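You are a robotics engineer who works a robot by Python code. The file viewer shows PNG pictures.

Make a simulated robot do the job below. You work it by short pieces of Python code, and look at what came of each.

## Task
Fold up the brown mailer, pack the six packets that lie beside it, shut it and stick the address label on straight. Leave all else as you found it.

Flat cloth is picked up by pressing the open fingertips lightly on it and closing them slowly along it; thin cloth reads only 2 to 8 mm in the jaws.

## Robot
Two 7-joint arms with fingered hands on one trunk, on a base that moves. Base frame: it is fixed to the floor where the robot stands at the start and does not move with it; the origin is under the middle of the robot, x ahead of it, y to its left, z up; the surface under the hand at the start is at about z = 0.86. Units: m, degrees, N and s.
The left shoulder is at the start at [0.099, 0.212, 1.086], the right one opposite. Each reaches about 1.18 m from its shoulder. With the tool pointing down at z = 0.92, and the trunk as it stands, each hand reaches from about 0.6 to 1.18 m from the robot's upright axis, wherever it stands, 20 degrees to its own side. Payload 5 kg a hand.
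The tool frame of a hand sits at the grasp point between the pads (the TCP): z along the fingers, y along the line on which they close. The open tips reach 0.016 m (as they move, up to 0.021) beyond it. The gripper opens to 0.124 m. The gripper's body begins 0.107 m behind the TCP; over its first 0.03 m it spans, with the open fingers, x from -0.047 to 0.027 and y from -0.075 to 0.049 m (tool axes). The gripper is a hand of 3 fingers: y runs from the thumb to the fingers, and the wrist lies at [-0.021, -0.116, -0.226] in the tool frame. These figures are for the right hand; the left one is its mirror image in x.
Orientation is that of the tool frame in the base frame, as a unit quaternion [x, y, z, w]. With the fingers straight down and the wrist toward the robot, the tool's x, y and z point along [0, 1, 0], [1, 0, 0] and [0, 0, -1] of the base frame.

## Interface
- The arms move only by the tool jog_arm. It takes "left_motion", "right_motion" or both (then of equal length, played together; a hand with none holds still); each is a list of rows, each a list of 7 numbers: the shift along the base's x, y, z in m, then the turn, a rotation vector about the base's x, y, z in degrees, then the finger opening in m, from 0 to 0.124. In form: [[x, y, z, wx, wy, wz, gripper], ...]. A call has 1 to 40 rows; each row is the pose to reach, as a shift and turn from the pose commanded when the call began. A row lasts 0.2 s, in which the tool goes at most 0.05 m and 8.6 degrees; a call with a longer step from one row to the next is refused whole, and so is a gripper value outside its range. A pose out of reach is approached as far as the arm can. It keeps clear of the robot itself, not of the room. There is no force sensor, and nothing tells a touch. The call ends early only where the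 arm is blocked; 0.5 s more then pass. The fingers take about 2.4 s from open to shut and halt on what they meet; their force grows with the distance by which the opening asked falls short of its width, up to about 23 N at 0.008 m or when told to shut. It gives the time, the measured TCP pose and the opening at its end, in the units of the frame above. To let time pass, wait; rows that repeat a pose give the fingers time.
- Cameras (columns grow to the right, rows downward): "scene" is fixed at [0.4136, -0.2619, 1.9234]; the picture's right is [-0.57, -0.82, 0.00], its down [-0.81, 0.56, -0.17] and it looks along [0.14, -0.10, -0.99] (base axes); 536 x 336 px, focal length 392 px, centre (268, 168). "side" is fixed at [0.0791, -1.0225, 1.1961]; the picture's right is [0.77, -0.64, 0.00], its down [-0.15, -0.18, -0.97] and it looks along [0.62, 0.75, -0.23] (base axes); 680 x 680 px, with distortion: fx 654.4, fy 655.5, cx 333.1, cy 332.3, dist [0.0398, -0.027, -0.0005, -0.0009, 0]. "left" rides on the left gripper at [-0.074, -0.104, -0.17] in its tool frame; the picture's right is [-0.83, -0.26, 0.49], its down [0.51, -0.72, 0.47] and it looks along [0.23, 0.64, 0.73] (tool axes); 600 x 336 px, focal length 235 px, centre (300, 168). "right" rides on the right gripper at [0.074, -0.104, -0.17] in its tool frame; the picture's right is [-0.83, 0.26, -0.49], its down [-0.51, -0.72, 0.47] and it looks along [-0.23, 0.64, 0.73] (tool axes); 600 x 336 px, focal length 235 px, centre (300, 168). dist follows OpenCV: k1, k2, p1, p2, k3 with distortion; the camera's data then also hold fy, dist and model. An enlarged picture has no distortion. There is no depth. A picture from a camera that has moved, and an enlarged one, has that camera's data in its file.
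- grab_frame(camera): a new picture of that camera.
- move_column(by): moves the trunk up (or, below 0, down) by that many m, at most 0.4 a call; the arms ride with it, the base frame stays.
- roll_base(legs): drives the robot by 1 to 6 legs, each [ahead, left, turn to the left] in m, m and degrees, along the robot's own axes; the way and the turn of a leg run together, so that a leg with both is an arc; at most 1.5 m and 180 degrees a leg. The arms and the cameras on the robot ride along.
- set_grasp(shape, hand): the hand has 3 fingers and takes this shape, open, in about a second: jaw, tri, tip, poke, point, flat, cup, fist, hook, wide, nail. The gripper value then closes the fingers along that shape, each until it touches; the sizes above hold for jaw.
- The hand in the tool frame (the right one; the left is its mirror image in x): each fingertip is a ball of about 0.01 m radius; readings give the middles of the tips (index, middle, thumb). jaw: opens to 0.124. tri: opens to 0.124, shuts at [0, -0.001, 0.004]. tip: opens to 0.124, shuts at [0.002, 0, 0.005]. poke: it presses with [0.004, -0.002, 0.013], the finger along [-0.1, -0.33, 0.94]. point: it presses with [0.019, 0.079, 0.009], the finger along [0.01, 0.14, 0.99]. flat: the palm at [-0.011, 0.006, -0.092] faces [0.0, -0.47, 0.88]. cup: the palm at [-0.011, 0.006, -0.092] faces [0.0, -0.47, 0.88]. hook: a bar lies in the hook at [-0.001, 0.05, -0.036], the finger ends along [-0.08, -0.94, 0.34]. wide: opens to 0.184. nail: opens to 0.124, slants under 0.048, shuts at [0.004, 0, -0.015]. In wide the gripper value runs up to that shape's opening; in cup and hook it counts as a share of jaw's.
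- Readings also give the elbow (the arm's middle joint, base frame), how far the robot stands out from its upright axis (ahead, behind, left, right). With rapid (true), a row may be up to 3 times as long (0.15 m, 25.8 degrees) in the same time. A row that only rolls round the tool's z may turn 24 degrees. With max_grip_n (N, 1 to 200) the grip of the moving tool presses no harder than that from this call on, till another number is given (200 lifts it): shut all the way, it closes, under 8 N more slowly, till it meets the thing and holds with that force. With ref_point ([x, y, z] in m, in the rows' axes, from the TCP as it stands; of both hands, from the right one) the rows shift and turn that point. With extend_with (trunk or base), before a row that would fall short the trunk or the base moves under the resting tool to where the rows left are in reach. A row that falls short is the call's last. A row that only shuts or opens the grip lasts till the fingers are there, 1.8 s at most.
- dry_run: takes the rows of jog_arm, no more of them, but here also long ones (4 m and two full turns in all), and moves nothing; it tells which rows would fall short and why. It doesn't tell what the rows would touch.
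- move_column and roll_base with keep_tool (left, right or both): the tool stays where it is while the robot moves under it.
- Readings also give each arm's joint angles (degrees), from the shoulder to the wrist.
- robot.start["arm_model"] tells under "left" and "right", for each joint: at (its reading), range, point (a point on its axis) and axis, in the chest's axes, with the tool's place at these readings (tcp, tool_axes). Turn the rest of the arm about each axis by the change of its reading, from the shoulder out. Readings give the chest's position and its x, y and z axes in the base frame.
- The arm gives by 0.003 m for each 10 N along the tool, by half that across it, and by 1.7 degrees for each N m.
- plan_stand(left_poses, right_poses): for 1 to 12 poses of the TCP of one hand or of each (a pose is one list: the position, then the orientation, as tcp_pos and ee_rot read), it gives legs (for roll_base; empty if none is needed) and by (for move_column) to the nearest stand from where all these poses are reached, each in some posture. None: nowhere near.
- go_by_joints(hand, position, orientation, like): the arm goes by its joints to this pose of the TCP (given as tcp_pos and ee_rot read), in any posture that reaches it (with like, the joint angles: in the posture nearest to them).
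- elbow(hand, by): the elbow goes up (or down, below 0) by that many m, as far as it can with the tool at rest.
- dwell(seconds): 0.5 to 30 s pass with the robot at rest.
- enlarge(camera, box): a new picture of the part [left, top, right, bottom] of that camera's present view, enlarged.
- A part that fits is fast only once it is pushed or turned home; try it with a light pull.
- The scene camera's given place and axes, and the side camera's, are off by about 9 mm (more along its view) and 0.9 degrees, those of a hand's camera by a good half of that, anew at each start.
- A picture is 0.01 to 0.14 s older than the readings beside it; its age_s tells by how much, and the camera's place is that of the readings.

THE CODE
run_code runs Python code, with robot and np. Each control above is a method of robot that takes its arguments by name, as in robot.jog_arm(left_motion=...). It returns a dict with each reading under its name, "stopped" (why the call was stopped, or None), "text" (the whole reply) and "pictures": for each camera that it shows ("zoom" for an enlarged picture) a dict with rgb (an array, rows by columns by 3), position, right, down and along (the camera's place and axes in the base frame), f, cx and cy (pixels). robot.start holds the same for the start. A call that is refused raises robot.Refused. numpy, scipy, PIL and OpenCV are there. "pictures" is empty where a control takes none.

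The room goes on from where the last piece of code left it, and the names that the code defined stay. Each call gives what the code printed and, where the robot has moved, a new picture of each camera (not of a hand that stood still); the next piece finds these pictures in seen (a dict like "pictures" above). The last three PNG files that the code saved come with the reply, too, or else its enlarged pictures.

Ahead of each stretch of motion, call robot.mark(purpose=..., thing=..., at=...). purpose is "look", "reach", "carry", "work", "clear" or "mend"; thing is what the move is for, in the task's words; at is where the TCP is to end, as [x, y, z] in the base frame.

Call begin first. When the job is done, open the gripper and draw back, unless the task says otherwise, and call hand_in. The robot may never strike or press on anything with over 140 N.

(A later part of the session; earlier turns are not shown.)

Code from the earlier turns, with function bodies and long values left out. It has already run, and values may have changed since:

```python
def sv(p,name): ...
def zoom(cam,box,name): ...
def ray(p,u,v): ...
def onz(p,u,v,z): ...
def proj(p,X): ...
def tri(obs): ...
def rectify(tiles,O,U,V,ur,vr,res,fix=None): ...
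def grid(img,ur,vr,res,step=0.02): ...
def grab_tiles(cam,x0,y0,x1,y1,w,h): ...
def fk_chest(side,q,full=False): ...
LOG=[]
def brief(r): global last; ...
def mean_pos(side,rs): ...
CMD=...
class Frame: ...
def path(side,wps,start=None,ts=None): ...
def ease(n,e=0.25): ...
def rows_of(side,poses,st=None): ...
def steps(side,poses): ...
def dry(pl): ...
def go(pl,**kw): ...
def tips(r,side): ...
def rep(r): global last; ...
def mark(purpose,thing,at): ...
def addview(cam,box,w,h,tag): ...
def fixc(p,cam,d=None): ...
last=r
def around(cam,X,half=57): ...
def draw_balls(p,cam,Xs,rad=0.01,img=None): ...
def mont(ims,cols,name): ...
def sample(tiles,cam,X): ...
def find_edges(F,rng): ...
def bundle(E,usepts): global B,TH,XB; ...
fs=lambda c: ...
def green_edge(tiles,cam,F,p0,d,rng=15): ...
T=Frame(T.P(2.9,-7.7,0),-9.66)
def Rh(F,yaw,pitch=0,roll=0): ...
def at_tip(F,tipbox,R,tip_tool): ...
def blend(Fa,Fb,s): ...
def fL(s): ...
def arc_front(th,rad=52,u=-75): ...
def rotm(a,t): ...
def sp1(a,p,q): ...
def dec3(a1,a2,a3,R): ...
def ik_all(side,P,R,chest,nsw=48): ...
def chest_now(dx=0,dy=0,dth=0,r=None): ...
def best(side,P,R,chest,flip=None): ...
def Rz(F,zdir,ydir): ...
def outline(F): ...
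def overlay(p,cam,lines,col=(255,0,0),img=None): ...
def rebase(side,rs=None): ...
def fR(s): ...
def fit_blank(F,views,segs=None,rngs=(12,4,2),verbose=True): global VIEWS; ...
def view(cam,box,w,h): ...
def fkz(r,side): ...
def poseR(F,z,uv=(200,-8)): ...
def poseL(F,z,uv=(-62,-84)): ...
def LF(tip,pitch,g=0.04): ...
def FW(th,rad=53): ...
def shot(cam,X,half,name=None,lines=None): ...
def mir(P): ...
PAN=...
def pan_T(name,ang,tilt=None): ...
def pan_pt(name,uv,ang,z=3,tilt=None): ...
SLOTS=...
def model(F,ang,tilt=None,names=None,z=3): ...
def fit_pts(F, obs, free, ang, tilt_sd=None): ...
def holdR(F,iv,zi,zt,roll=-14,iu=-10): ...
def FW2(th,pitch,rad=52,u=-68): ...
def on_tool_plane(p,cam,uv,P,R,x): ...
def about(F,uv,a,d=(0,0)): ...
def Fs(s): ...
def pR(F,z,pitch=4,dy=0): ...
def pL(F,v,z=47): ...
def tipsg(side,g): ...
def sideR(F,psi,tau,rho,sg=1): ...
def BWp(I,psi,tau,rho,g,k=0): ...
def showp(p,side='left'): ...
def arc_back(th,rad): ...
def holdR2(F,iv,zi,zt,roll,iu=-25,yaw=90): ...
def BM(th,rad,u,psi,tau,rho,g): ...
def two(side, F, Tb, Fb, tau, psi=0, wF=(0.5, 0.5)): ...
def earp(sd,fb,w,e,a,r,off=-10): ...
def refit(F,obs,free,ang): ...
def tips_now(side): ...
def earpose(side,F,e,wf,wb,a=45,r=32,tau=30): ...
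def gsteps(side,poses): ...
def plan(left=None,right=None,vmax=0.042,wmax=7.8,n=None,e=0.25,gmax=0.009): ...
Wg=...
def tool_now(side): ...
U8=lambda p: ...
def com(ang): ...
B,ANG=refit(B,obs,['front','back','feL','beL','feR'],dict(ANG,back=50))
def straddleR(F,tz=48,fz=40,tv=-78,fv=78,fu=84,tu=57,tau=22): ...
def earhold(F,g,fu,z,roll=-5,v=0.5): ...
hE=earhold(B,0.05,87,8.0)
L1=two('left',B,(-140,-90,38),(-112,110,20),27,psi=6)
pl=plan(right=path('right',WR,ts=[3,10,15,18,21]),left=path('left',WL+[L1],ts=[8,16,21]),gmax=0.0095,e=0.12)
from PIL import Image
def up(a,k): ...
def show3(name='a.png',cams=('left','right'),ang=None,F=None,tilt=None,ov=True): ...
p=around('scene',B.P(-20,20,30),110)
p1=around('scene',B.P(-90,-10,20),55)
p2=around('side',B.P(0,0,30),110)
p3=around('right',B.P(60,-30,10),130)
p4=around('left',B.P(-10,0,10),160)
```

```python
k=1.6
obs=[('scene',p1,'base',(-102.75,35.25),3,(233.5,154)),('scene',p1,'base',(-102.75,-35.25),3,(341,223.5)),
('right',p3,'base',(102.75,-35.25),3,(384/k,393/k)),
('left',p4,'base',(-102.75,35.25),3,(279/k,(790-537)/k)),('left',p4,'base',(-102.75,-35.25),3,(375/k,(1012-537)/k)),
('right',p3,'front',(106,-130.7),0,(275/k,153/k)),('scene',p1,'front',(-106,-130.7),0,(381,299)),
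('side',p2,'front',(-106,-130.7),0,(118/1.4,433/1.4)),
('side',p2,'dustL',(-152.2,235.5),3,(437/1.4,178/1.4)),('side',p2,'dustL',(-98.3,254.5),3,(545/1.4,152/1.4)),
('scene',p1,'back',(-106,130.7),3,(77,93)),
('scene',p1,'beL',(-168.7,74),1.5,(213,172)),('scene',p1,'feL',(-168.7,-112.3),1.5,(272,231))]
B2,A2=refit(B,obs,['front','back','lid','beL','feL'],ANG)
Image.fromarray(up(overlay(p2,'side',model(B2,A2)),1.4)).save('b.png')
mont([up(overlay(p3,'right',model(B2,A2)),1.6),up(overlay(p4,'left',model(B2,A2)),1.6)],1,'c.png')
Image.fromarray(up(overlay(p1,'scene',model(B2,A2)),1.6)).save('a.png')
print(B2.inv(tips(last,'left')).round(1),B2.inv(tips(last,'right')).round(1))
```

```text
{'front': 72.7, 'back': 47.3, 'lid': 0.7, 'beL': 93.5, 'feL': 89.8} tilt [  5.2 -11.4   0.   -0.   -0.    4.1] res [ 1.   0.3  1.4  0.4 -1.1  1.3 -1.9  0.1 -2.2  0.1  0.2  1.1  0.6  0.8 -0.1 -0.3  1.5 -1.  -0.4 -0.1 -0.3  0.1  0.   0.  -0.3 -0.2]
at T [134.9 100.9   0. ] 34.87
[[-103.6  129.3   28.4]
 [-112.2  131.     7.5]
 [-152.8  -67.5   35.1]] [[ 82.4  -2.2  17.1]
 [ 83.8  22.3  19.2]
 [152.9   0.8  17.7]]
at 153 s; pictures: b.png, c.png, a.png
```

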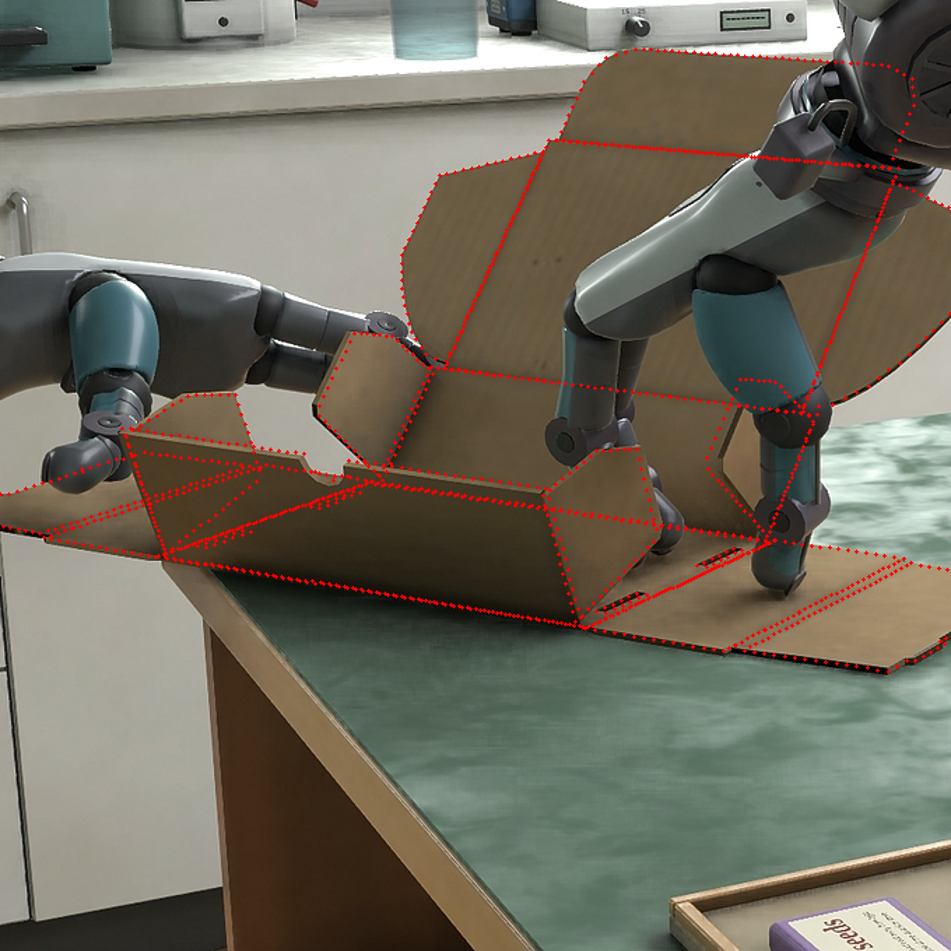

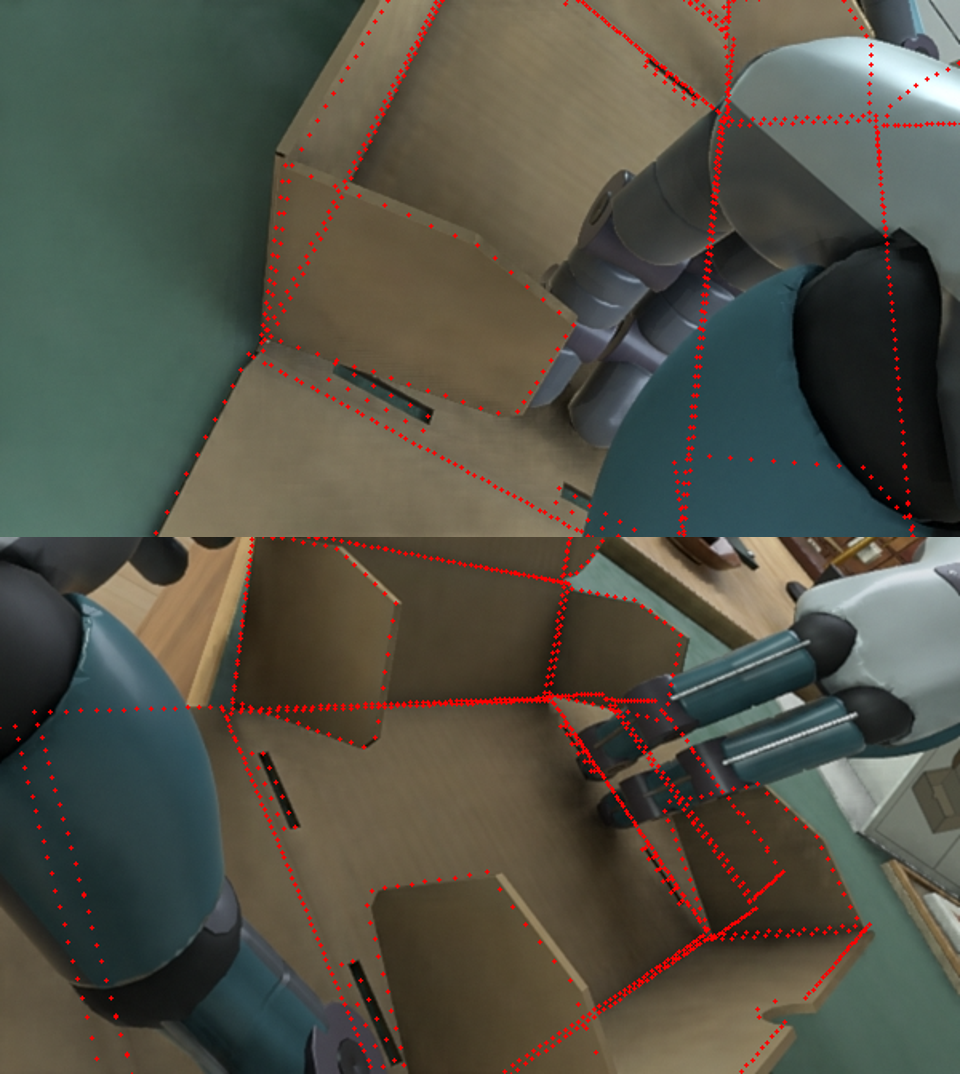

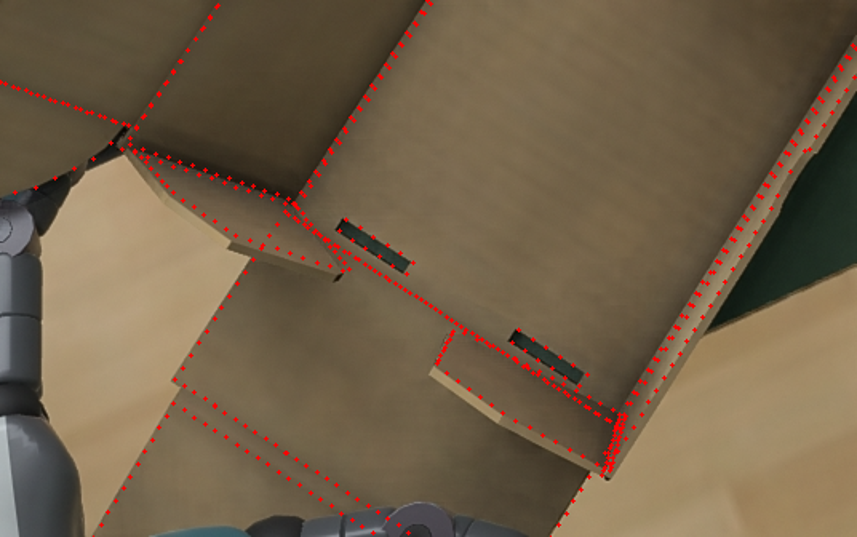

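```python
B=B2; ANG=A2
def tclear(X,rad=10):
    q=T.inv(X); q=np.atleast_2d(q); d=np.c_[np.maximum(np.maximum(-q[:,0],q[:,0]-960),0),np.maximum(np.maximum(-q[:,1],q[:,1]-500),0),np.maximum(q[:,2],0)]
    return (np.linalg.norm(d,axis=1)-rad)
def ptips(p,side): return p[0]+p[1].apply(tipsg(side,p[2])/1000)
def wallang(v,z,rad=10):
    # angle of a long wall resting on a ball at |v|,z
    d=np.hypot(abs(v)-67,z-1.5); return np.degrees(np.arctan2(z-1.5,abs(v)-67)+np.arcsin(min(1,(rad+1.5)/d)))
print(B.inv(T.P(0,0,0)).round(1))
try:
    for w in Wg: showp(w); print(w[2])
except Exception as e: print(e)
W=[two('left',B,(-132,-93,30),(-108,109,14),27),
   two('left',B,(-102,-97,28),(-100,103,15),27),
   two('left',B,(-94,-92,36),(-93,92,25),25),
   two('left',B,(-92,-88,45),(-89,82,37),22)]
for w in W: showp(w); print(w[2])
f=path('left',W,ts=[4,8,13,19]); pl=plan(left=f,n=18,gmax=0.006)
for p in pl['left']:
    t=ptips(p,'left'); b=B.inv(t); print(b.round(0).tolist(),round(p[2],3),'table',tclear(t).round(1),'back',round(wallang(*b[0,1:]),1),round(wallang(*b[1,1:]),1),'front',round(wallang(*b[2,1:]),1))
dry(pl);
for l in LOG[-22:]:
    print(l['clock'],l['left_gripper_width'],(np.array(l['left_fingertips'])*1000).round(0).tolist())
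```

```text
[-168.3   -5.7    0. ]
[[-98.0, 192.0, 13.0], [-109.0, 197.0, -9.0], [-201.0, 18.0, 22.0]] wrist [-371.  104.  104.]
0.184
[[-82.0, 185.0, 3.0], [-93.0, 189.0, -19.0], [-184.0, 10.0, 16.0]] wrist [-354.   99.   98.]
0.184
[[-65.0, 176.0, 5.0], [-76.0, 179.0, -17.0], [-166.0, -0.0, 17.0]] wrist [-337.   86.   99.]
0.184
[[-62.0, 165.0, 24.0], [-73.0, 170.0, 2.0], [-161.0, -0.0, 29.0]] wrist [-341.   86.  107.]
0.17276742862267122
[[-64.0, 152.0, 41.0], [-73.0, 158.0, 19.0], [-157.0, 6.0, 41.0]] wrist [-350.   90.  112.]
0.15383293492435032
[[-66.0, 145.0, 49.0], [-74.0, 150.0, 27.0], [-155.0, 10.0, 46.0]] wrist [-356.   93.  111.]
0.14090502868986673
[[-103.0, 108.0, 25.0], [-113.0, 108.0, 3.0], [-132.0, -92.0, 30.0]] wrist [-326.  -77.  104.]
0.184
[[-95.0, 103.0, 26.0], [-106.0, 103.0, 4.0], [-102.0, -97.0, 28.0]] wrist [-297. -105.  104.]
0.18128012343119598
[[-87.0, 92.0, 36.0], [-99.0, 92.0, 14.0], [-94.0, -92.0, 36.0]] wrist [-298. -111.  109.]
0.1639435189630323
[[-84.0, 82.0, 48.0], [-94.0, 82.0, 26.0], [-92.0, -88.0, 45.0]] wrist [-305. -114.  109.]
0.14958522976442662
[[-103.0, 126.0, 30.0], [-114.0, 127.0, 8.0], [-149.0, -72.0, 37.0]] 0.184 table [27.  22.  46.5] back 35.9 17.2 front 101.4
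[[-103.0, 121.0, 28.0], [-114.0, 122.0, 6.0], [-146.0, -77.0, 35.0]] 0.184 table [24.2 19.1 47.7] back 37.5 17.2 front 91.9
[[-104.0, 115.0, 26.0], [-114.0, 115.0, 4.0], [-141.0, -84.0, 32.0]] 0.184 table [20.8 15.3 48.9] back 39.9 17.3 front 79.5
[[-103.0, 110.0, 25.0], [-114.0, 110.0, 3.0], [-135.0, -91.0, 30.0]] 0.184 table [18.1 11.7 49.2] back 42.6 17.7 front 68.7
[[-102.0, 107.0, 25.0], [-113.0, 107.0, 3.0], [-128.0, -93.0, 30.0]] 0.184 table [17.1  9.2 47.1] back 44.6 18.9 front 64.2
[[-98.0, 106.0, 25.0], [-109.0, 106.0, 3.0], [-117.0, -95.0, 29.0]] 0.183 table [16.1  5.1 42.7] back 46.3 20.2 front 61.5
[[-94.0, 104.0, 26.0], [-105.0, 104.0, 4.0], [-107.0, -96.0, 28.0]] 0.182 table [15.8  1.6 38.4] back 47.9 21.6 front 59.5
[[-94.0, 103.0, 26.0], [-105.0, 102.0, 4.0], [-102.0, -97.0, 28.0]] 0.18 table [15.8  0.5 35.9] back 49.9 23.0 front 58.2
[[-92.0, 100.0, 27.0], [-103.0, 100.0, 5.0], [-99.0, -96.0, 28.0]] 0.176 table [17.  -1.5 34.7] back 54.1 26.9 front 60.1
[[-90.0, 97.0, 30.0], [-102.0, 97.0, 8.0], [-97.0, -95.0, 31.0]] 0.172 table [19.9 -1.  34.8] back 59.8 34.4 front 63.5
[[-89.0, 94.0, 33.0], [-100.0, 94.0, 12.0], [-96.0, -93.0, 34.0]] 0.168 table [23.4  1.6 35.4] back 65.6 43.4 front 67.1
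[[-87.0, 91.0, 36.0], [-98.0, 92.0, 14.0], [-94.0, -92.0, 36.0]] 0.164 table [26.3  4.5 36. ] back 70.6 51.6 front 70.0
[[-86.0, 89.0, 39.0], [-97.0, 90.0, 17.0], [-93.0, -91.0, 38.0]] 0.161 table [28.9  7.  36.9] back 74.4 58.5 front 72.0
[[-85.0, 87.0, 42.0], [-96.0, 88.0, 19.0], [-93.0, -90.0, 40.0]] 0.158 table [31.5  9.4 37.9] back 77.9 65.1 front 73.7
[[-85.0, 85.0, 44.0], [-95.0, 86.0, 22.0], [-92.0, -89.0, 42.0]] 0.155 table [34.  11.8 39. ] back 81.1 71.3 front 75.4
[[-84.0, 84.0, 46.0], [-95.0, 84.0, 24.0], [-92.0, -89.0, 43.0]] 0.152 table [36.  13.7 39.9] back 83.6 76.0 front 76.6
[[-84.0, 82.0, 47.0], [-94.0, 83.0, 25.0], [-92.0, -88.0, 44.0]] 0.151 table [37.4 15.  40.6] back 85.3 79.2 front 77.5
[[-84.0, 82.0, 48.0], [-94.0, 82.0, 26.0], [-92.0, -88.0, 45.0]] 0.15 table [38.2 15.8 41. ] back 86.3 81.2 front 78.0
18 rows: every row is in reach
left fingertips at the last pose, as now bent (base frame): [[0.642, 0.184, 0.912], [0.639, 0.191, 0.89], [0.455, 0.103, 0.908]]
75.6 0.0416 [[-4.0, 30.0, -15.0], [13.0, -4.0, -57.0], [-3.0, -33.0, -16.0]]
76.9 0.0422 [[-4.0, 30.0, -15.0], [13.0, -4.0, -57.0], [-2.0, -30.0, -18.0]]
79.0 0.0398 [[-4.0, 30.0, -15.0], [13.0, -4.0, -57.0], [-3.0, -30.0, -16.0]]
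82.5 0.0388 [[-4.0, 30.0, -14.0], [13.0, -4.0, -57.0], [-3.0, -31.0, -16.0]]
85.4 0.0393 [[-4.0, 31.0, -15.0], [13.0, -4.0, -57.0], [-4.0, -30.0, -16.0]]
86.3 0.1782 [[-8.0, 98.0, -18.0], [15.0, 92.0, -14.0], [1.0, -102.0, -18.0]]
92.7 0.1244 [[-9.0, 71.0, 5.0], [15.0, 72.0, 5.0], [0.0, -72.0, 1.0]]
98.0 0.1006 [[-8.0, 60.0, 4.0], [16.0, 62.0, 5.0], [0.0, -61.0, 4.0]]
99.9 0.073 [[-8.0, 47.0, 6.0], [16.0, 50.0, 5.0], [-1.0, -46.0, 4.0]]
101.8 0.0729 [[-8.0, 44.0, 5.0], [16.0, 50.0, 5.0], [-0.0, -46.0, 4.0]]
105.9 0.1269 [[-8.0, 77.0, 1.0], [16.0, 82.0, -1.0], [-0.0, -83.0, -3.0]]
110.9 0.0834 [[-8.0, 52.0, 5.0], [15.0, 52.0, 5.0], [2.0, -53.0, 3.0]]
115.0 0.0763 [[-8.0, 47.0, 5.0], [16.0, 49.0, 5.0], [0.0, -46.0, 3.0]]
117.3 0.1278 [[-9.0, 72.0, 4.0], [15.0, 78.0, 3.0], [-0.0, -76.0, -0.0]]
121.2 0.1582 [[-9.0, 85.0, -4.0], [16.0, 86.0, -3.0], [0.0, -86.0, -3.0]]
125.7 0.1683 [[-8.0, 89.0, -10.0], [16.0, 90.0, -10.0], [0.0, -87.0, -8.0]]
128.1 0.137 [[-8.0, 76.0, -0.0], [16.0, 77.0, 1.0], [2.0, -75.0, -0.0]]
133.0 0.1334 [[-8.0, 77.0, 0.0], [14.0, 77.0, 3.0], [-2.0, -73.0, 1.0]]
137.8 0.1338 [[-8.0, 77.0, 0.0], [14.0, 77.0, 3.0], [-0.0, -72.0, 1.0]]
140.7 0.1363 [[-8.0, 82.0, -3.0], [14.0, 80.0, 3.0], [0.0, -79.0, -1.0]]
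144.5 0.1326 [[-8.0, 73.0, 2.0], [16.0, 73.0, 4.0], [1.0, -70.0, 2.0]]
152.5 0.1826 [[-8.0, 101.0, -19.0], [15.0, 102.0, -18.0], [2.0, -102.0, -20.0]]
at 153 s; pictures: scene, side
```

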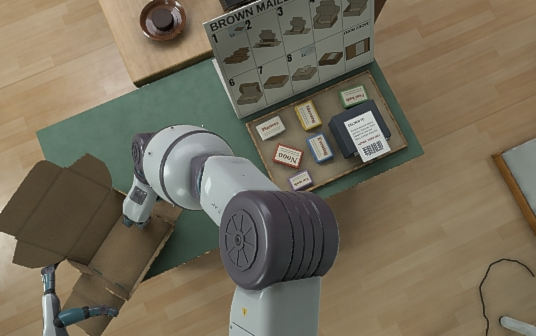

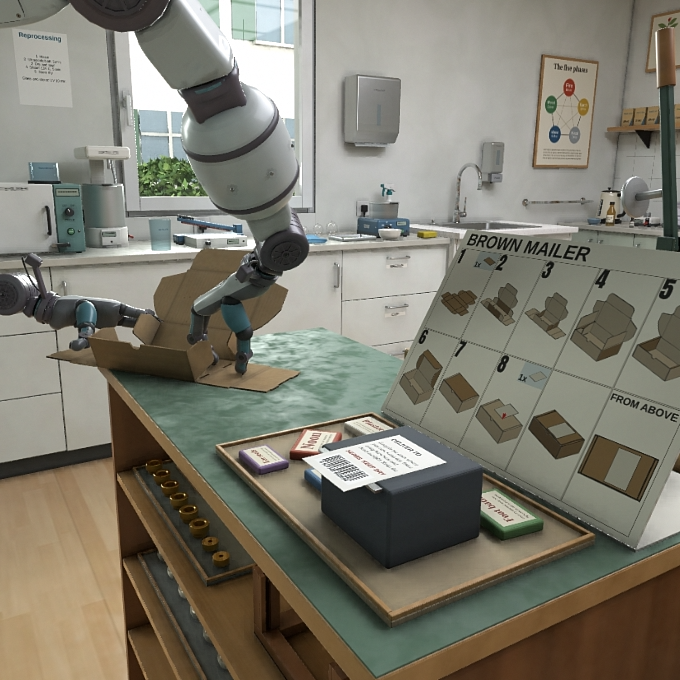

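```python
W=[two('left',B,(-132,-93,32),(-108,109,17),27),
   two('left',B,(-103,-97,31),(-101,103,21),27),
   two('left',B,(-94,-91,38),(-93,92,29),25),
   two('left',B,(-93,-86,46),(-89,82,38),22)]
f=path('left',W,ts=[4,7.5,12,17]); pl=plan(left=f,n=17,gmax=0.006)
print([tclear(ptips(p,'left'))[1].round(1) for p in pl['left']],W[-1][2])
mark('work','brown mailer',W[-1][0]); r=go(pl); tool_now('left')
p1=around('scene',B.P(-60,0,30),70); p2=around('side',B.P(0,0,50),110); p3=around('right',B.P(60,-30,10),130); p4=around('left',B.P(-10,0,10),200)
A3=dict(ANG); A3.update(front=90,back=88)
Image.fromarray(up(overlay(p2,'side',model(B,A3)),1.4)).save('b.png')
mont([up(overlay(p3,'right',model(B,A3)),1.6),up(overlay(p4,'left',model(B,A3)),1.6)],1,'c.png')
Image.fromarray(up(overlay(p1,'scene',model(B,A3)),1.6)).save('a.png')
```

```text
[np.float64(22.2), np.float64(19.6), np.float64(16.0), np.float64(12.6), np.float64(10.4), np.float64(7.0), np.float64(4.7), np.float64(4.3), np.float64(3.5), np.float64(4.7), np.float64(6.9), np.float64(9.1), np.float64(11.2), np.float64(13.2), np.float64(14.9), np.float64(16.1), np.float64(16.8)] 0.14761779431767727
t 156.4 stopped None
  left tcp [-87.8   0.3  43.7] err [-0.4  1.   1.1] [-0.4 -0.2 -0. ] g 0.1701 q [8.7, 13.2, -32.0, 119.9, -6.2, -36.5, 92.1]
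     tips(box) [[-94.9, 93.3, 52.2], [-101.7, 93.4, 31.9], [-99.8, -92.5, 49.1]] tool [[-7.0, 92.6, -12.1], [14.4, 93.1, -10.9], [1.2, -93.1, -10.7]]
  right tcp [118.2   2.7  22.7] err [ 0.8 -0.4  8.9] [-0.1  0.4  0.4] g 0.0497 q [-57.7, 140.6, 26.7, 85.3, -9.1, 48.2, 52.9]
     tips(box) [[83.5, -3.1, 17.9], [84.9, 21.3, 20.0], [154.0, 0.2, 18.0]] tool [[8.5, 34.1, 4.8], [-16.1, 34.4, 4.8], [0.5, -36.0, 3.9]]
[[-6.0, 93.0, -12.0], [16.0, 93.0, -11.0], [1.0, -91.0, -12.0]] 0.148 [[-95.0, 93.0, 51.0], [-102.0, 92.0, 30.0], [-100.0, -92.0, 48.0]]
at 156 s; pictures: scene, left, side, b.png, c.png, a.png
```

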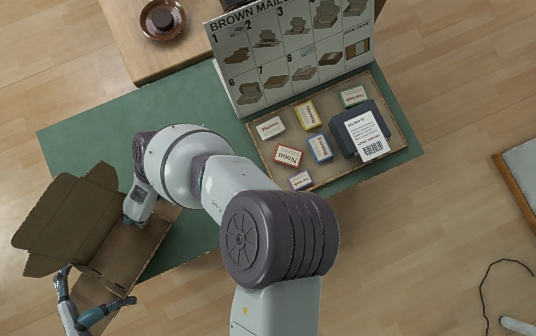

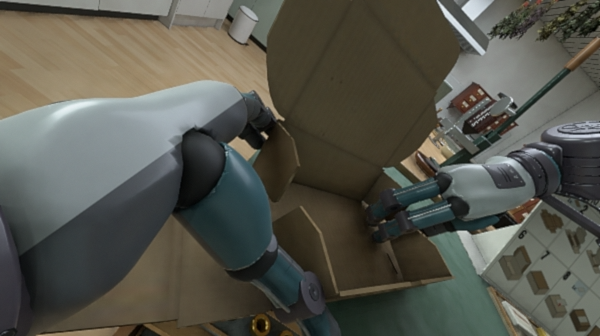

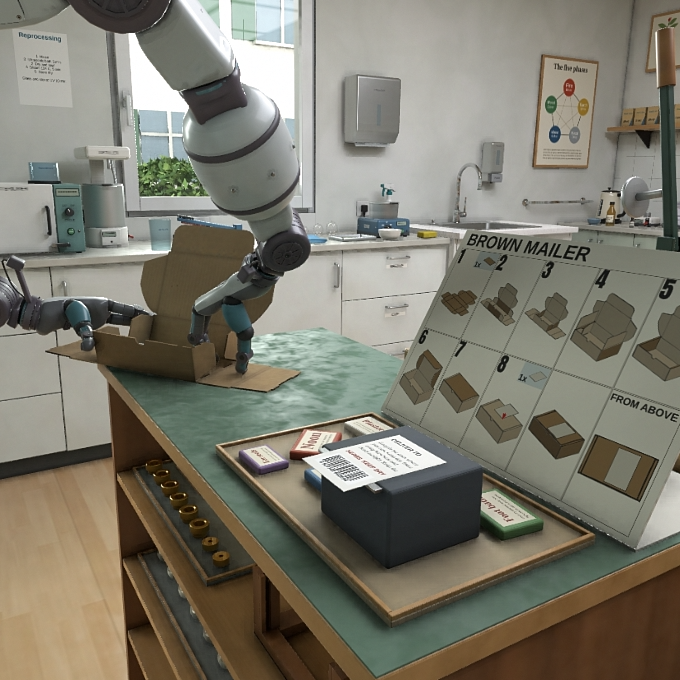

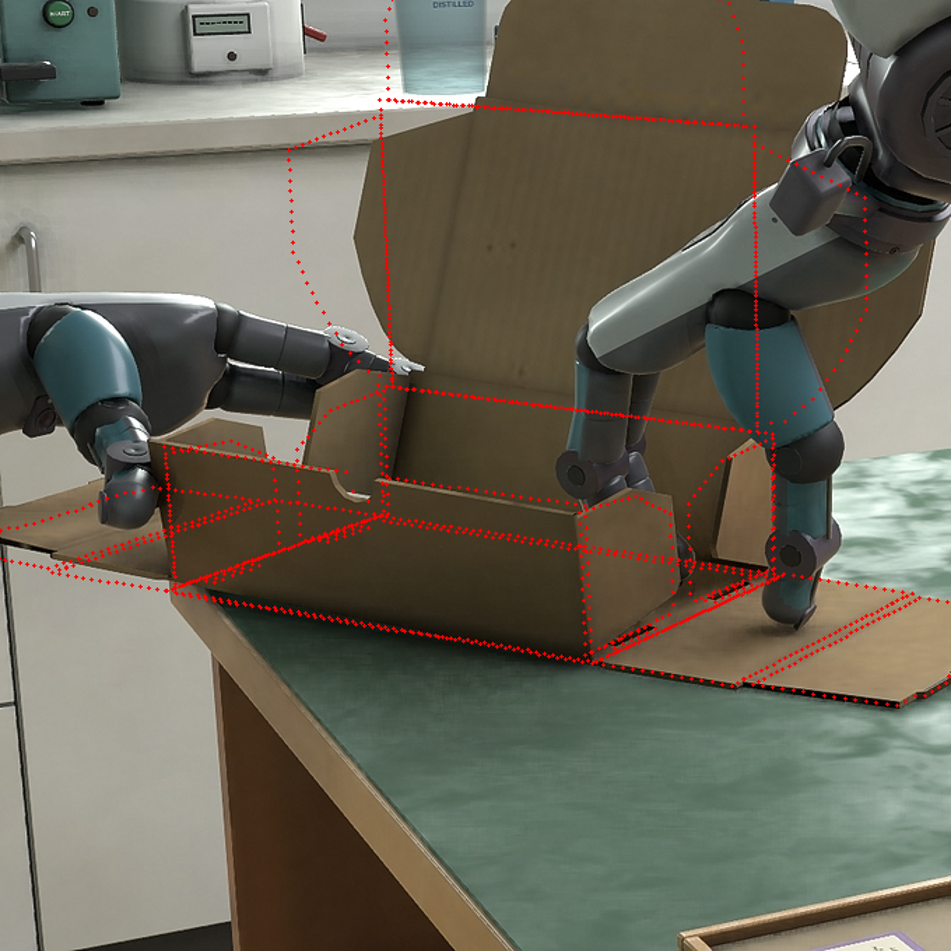

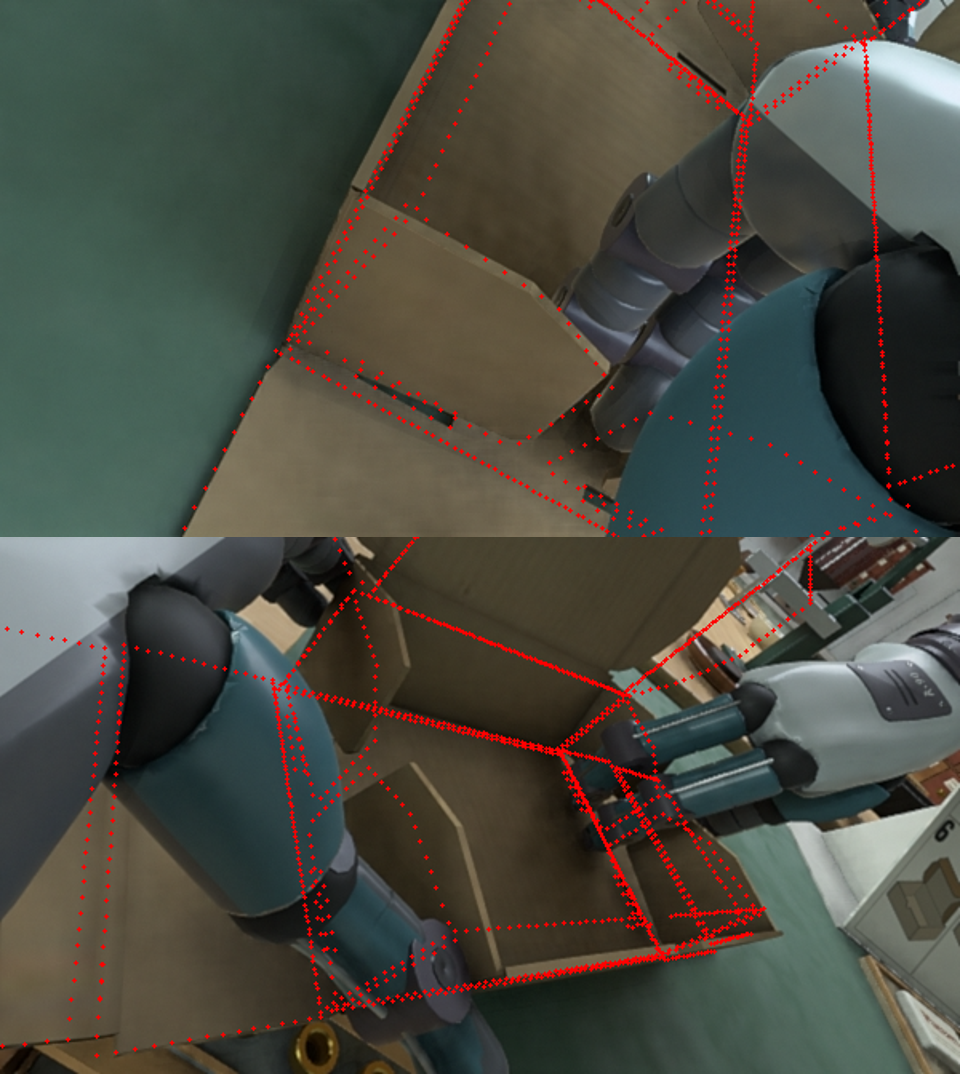

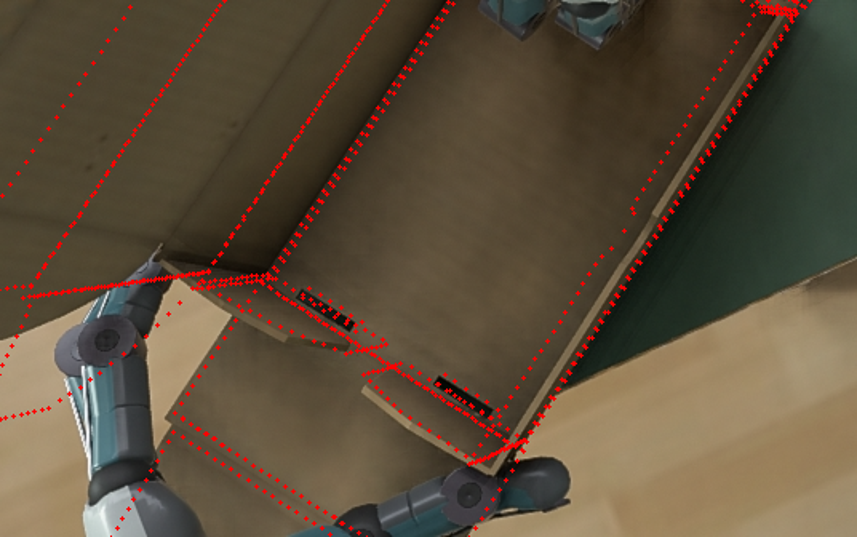

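```python
tool_now('left'); tool_now('left')
p1=around('scene',B.P(-60,0,30),70); p2=around('side',B.P(0,0,50),110)
Image.fromarray(up(p2['rgb'],1.4)).save('b.png'); Image.fromarray(up(p1['rgb'],1.6)).save('a.png')
print(last['text'][:600])
```

```text
[[-6.0, 93.0, -12.0], [16.0, 93.0, -11.0], [1.0, -91.0, -12.0]] 0.148 [[-95.0, 93.0, 51.0], [-102.0, 92.0, 30.0], [-100.0, -92.0, 48.0]]
[[-6.0, 93.0, -12.0], [16.0, 93.0, -11.0], [1.0, -91.0, -12.0]] 0.148 [[-95.0, 93.0, 51.0], [-102.0, 92.0, 30.0], [-100.0, -92.0, 48.0]]
clock: 156.4
left_tcp_pos: [0.5566, 0.1302, 0.902]
left_ee_rot: [0.443, 0.699, -0.314, 0.465]
left_gripper_width: 0.1701
left_shape: wide
left_fingertips: [[-0.007, 0.0926, -0.0121], [0.0144, 0.0931, -0.0109], [0.0012, -0.0931, -0.0107]]
left_joint angles: [8.7, 13.2, -32.0, 119.9, -6.2, -36.5, 92.1]
left_elbow: [0.0131, 0.5298, 0.8709]
right_tcp_pos: [0.6465, -0.0552, 0.881]
right_ee_rot: [-0.186, 0.982, 0.018, 0.04]
right_gripper_width: 0.0497
right_shape: wide
right_fingertips: [[0.0085, 0.0341, 0.0048], [-0.0161, 0.0344, 0.0048], [0.0005, -0.036, 0.0039]]
right_joint angles: [-57.7, 140.6,
at 156 s; pictures: scene, side, b.png, a.png
```

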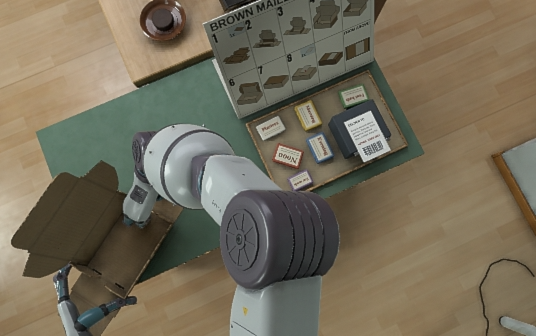

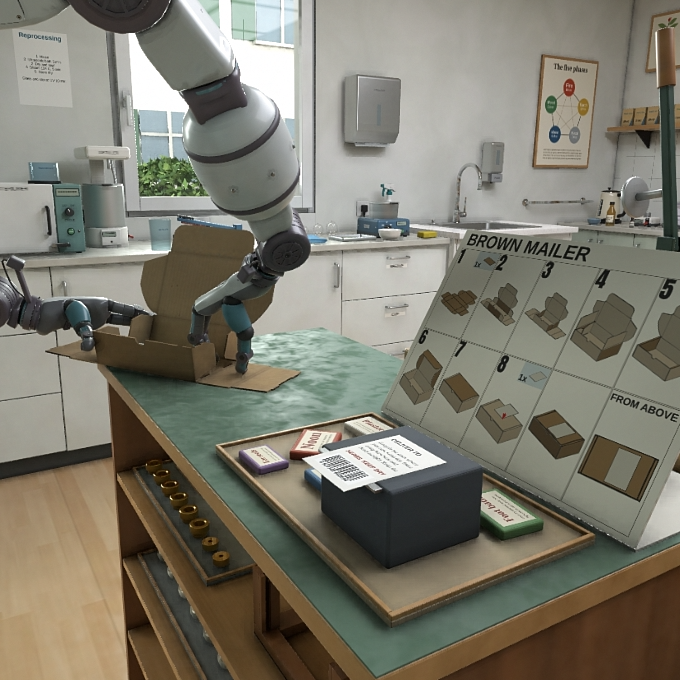

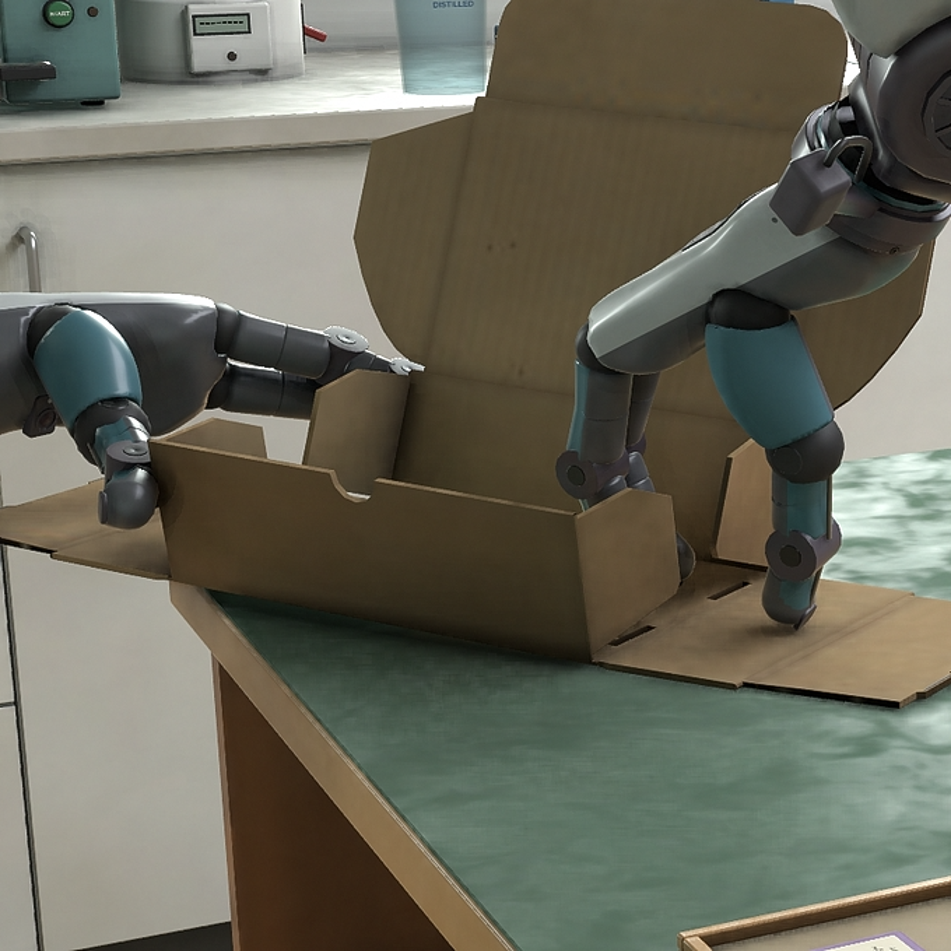

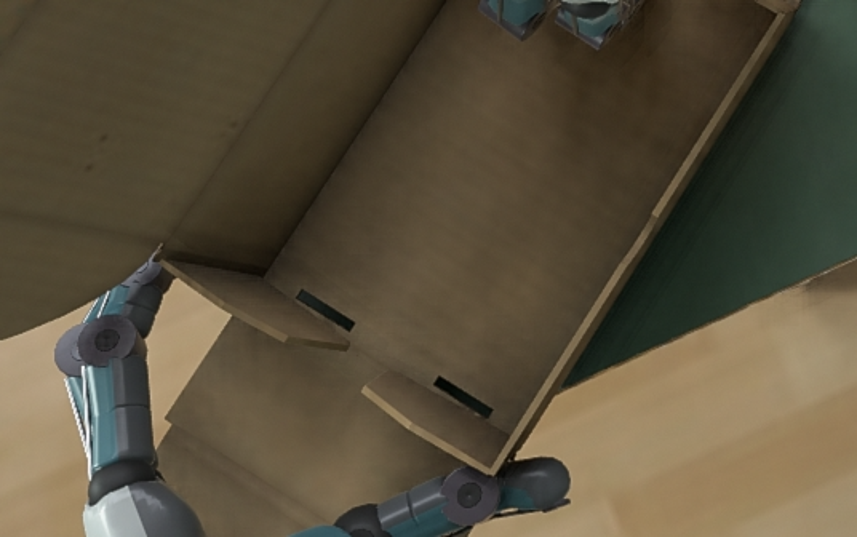

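```python
p0=CMD['left']; rows=[(p0[0]+B.M@np.array([-0.001,0,-0.007])*s,p0[1],g) for s,g in ((0.35,0.143),(0.7,0.138),(1,0.138),(1,0.138),(1,0.138))]
r=go({'left':rows},max_grip_n=14); tool_now('left')
p1=around('scene',B.P(-60,0,30),70); p2=around('side',B.P(0,0,50),110)
Image.fromarray(up(overlay(p2,'side',model(B,A3)),1.4)).save('b.png'); Image.fromarray(up(overlay(p1,'scene',model(B,A3)),1.6)).save('a.png')
```

```text
t 157.9 stopped None
  left tcp [-88.7   0.7  35.9] err [-0.3  1.5  0.3] [-0.2 -0.1  0.1] g 0.1557 q [8.2, 12.9, -31.8, 119.3, -6.7, -35.6, 92.0]
     tips(box) [[-88.5, 82.8, 44.4], [-97.5, 84.8, 21.8], [-93.9, -78.5, 38.7]] tool [[-9.4, 81.8, -4.8], [14.9, 84.2, -4.8], [0.7, -79.4, -4.1]]
  right tcp [118.5   3.4  21.2] err [1.2 0.3 7.4] [ 0.1 -0.1  0.2] g 0.0505 q [-57.5, 140.8, 26.5, 85.6, -9.3, 47.7, 53.0]
     tips(box) [[82.8, -2.6, 15.9], [85.3, 22.2, 18.3], [154.3, 1.3, 17.6]] tool [[8.9, 35.2, 4.9], [-16.1, 34.4, 4.8], [0.0, -35.9, 3.2]]
[[-8.0, 82.0, -6.0], [16.0, 85.0, -5.0], [1.0, -80.0, -4.0]] 0.138 [[-89.0, 82.0, 44.0], [-98.0, 84.0, 21.0], [-94.0, -81.0, 38.0]]
at 158 s; pictures: scene, left, side, b.png, a.png
```

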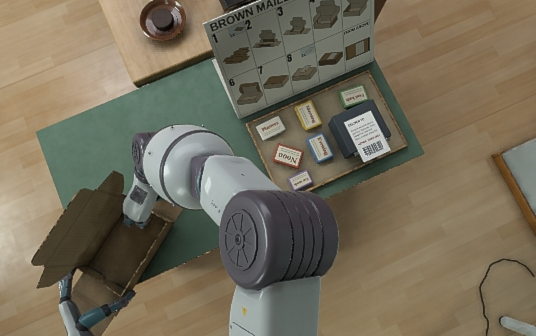

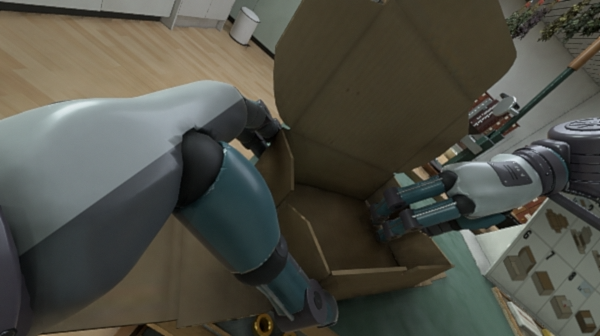

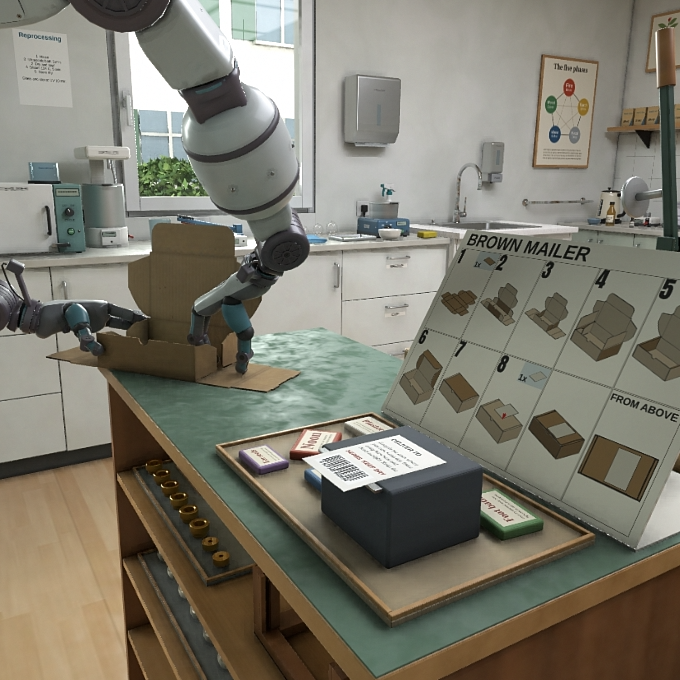

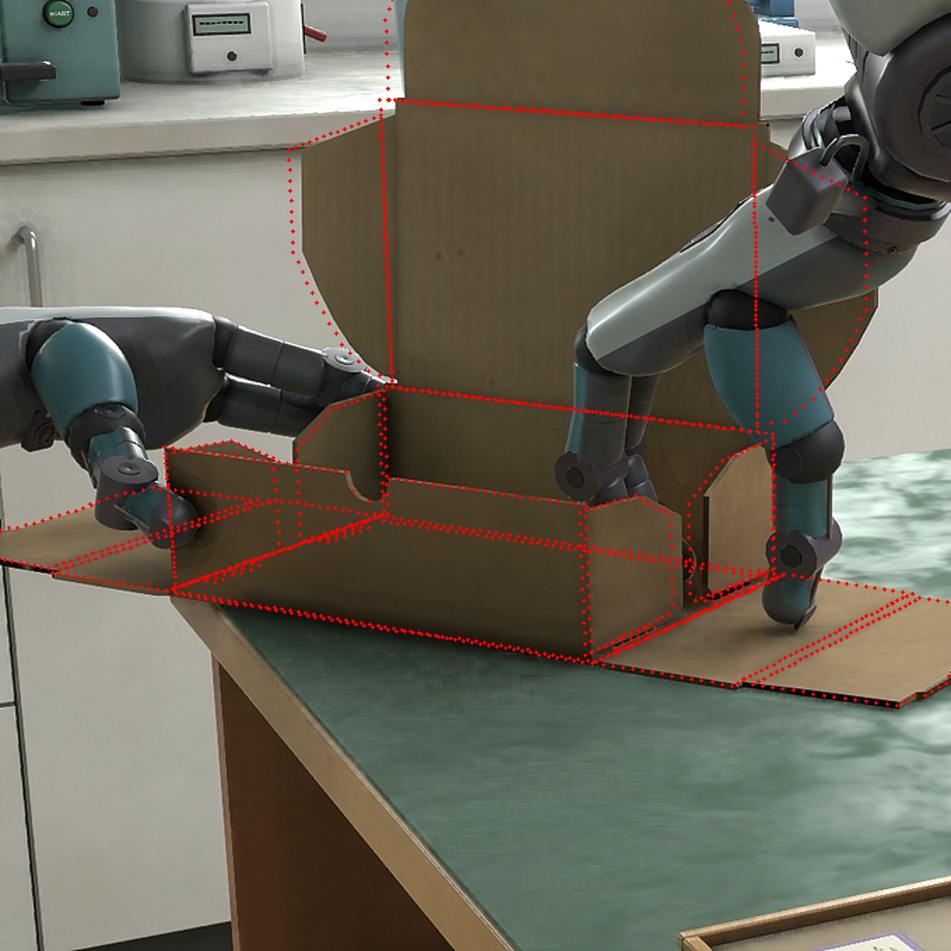

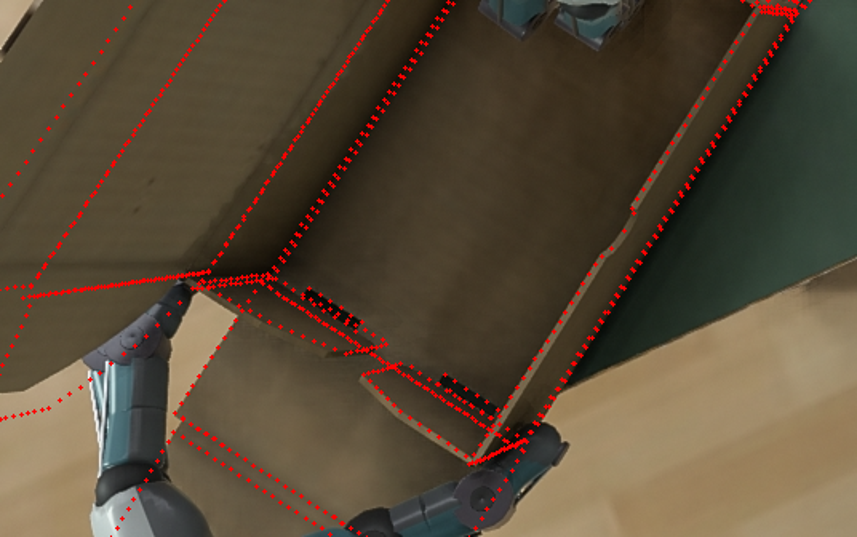

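```python
q1=around('side',B.P(100,0,30),57); q2=around('right',B.P(104,-10,25),90); q3=around('scene',B.P(-100,0,40),45); q4=around('scene',B.P(95,-40,40),45)
A4=dict(ANG,front=90,back=85,lid=0,feR=90,beR=90)
mont([up(U8(q1),1.0),overlay(q1,'side',model(B,A4))],2,'a.png')
mont([U8(q2),overlay(q2,'right',model(B,A4)),U8(q3),overlay(q3,'scene',model(B,A4)),U8(q4),overlay(q4,'scene',model(B,A4))],2,'b.png')
```

```text
at 159 s; pictures: a.png, b.png
```

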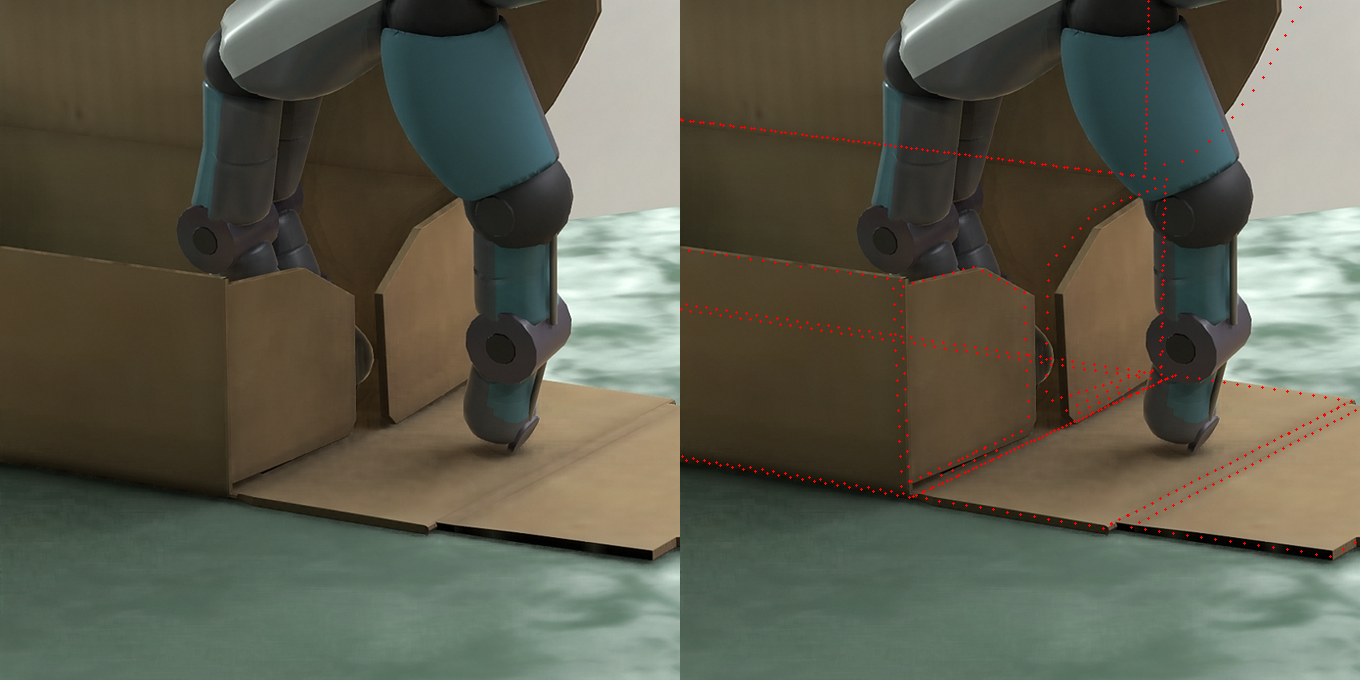

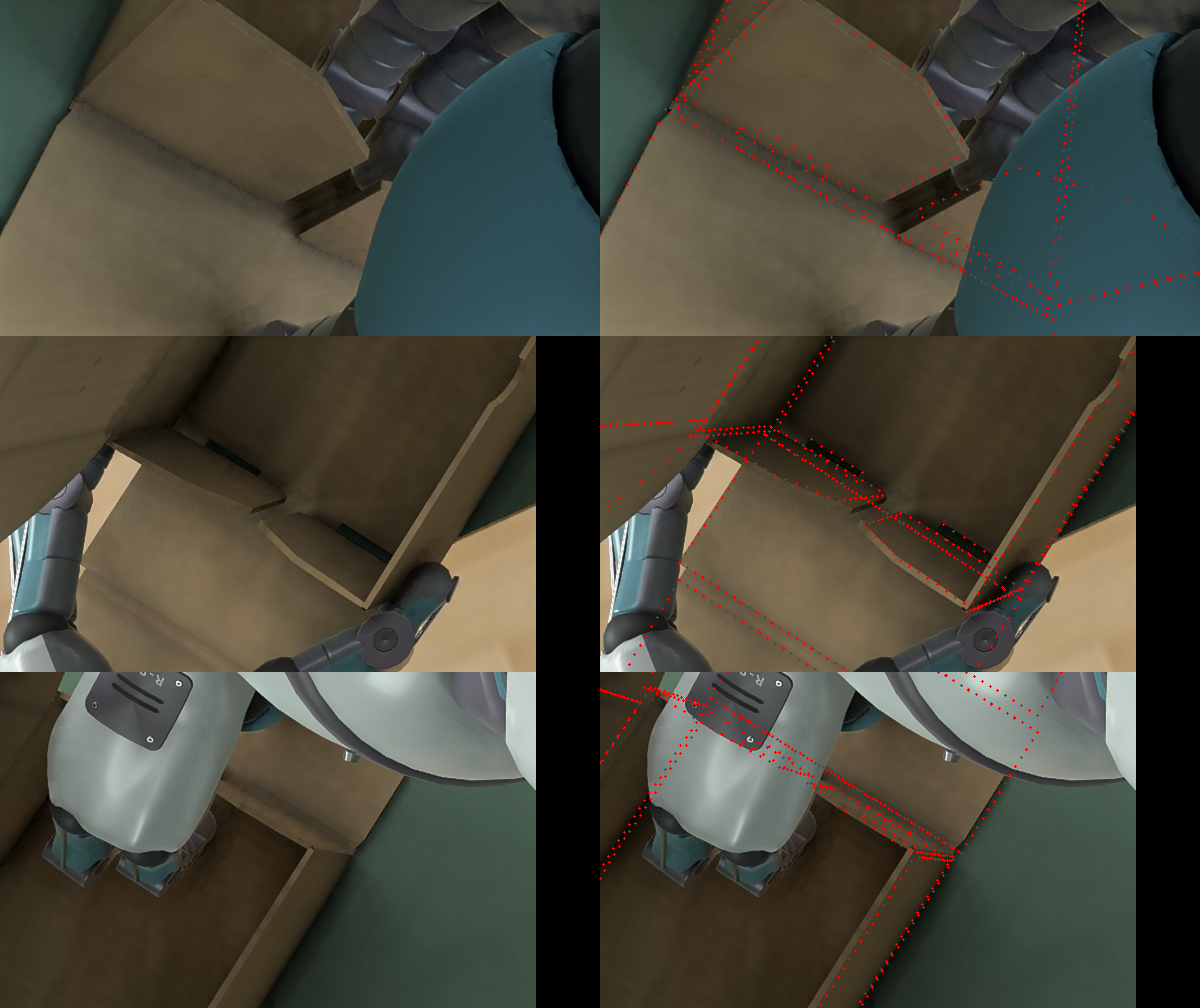

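```python
def earhold(F,g,fu,z,roll=-5,v=0.5,pitch=0.8):
    R=F.R(90,pitch,roll); t=tipsg('right',g); X=at_tip(F,(fu,0,z),R,t[0]); th=F.inv(X+R.apply(t[2]/1000)); return X+F.V*(v-th[1])/1000,R,g
for pt in (0.8,4,-3): showp(earhold(B,0.003,88,12,v=1,pitch=pt),'right')
for pt in (0.8,4,-3): showp(earhold(B,0.04,88,12,v=1,pitch=pt),'right')
```

```text
[[88.0, -7.0, 12.0], [88.0, 17.0, 14.0], [112.0, 1.0, 14.0]] wrist [219.   2. 243.]
[[88.0, -7.0, 12.0], [88.0, 17.0, 14.0], [112.0, 1.0, 12.0]] wrist [231.   3. 235.]
[[88.0, -7.0, 12.0], [88.0, 17.0, 14.0], [112.0, 1.0, 15.0]] wrist [203.   1. 251.]
[[88.0, -7.0, 12.0], [89.0, 16.0, 15.0], [149.0, 1.0, 15.0]] wrist [237.   2. 243.]
[[88.0, -7.0, 12.0], [89.0, 16.0, 15.0], [149.0, 1.0, 11.0]] wrist [250.   3. 235.]
[[88.0, -7.0, 12.0], [88.0, 16.0, 15.0], [149.0, 1.0, 19.0]] wrist [222.   2. 253.]
at 159 s; pictures: none, as the robot has not moved
```

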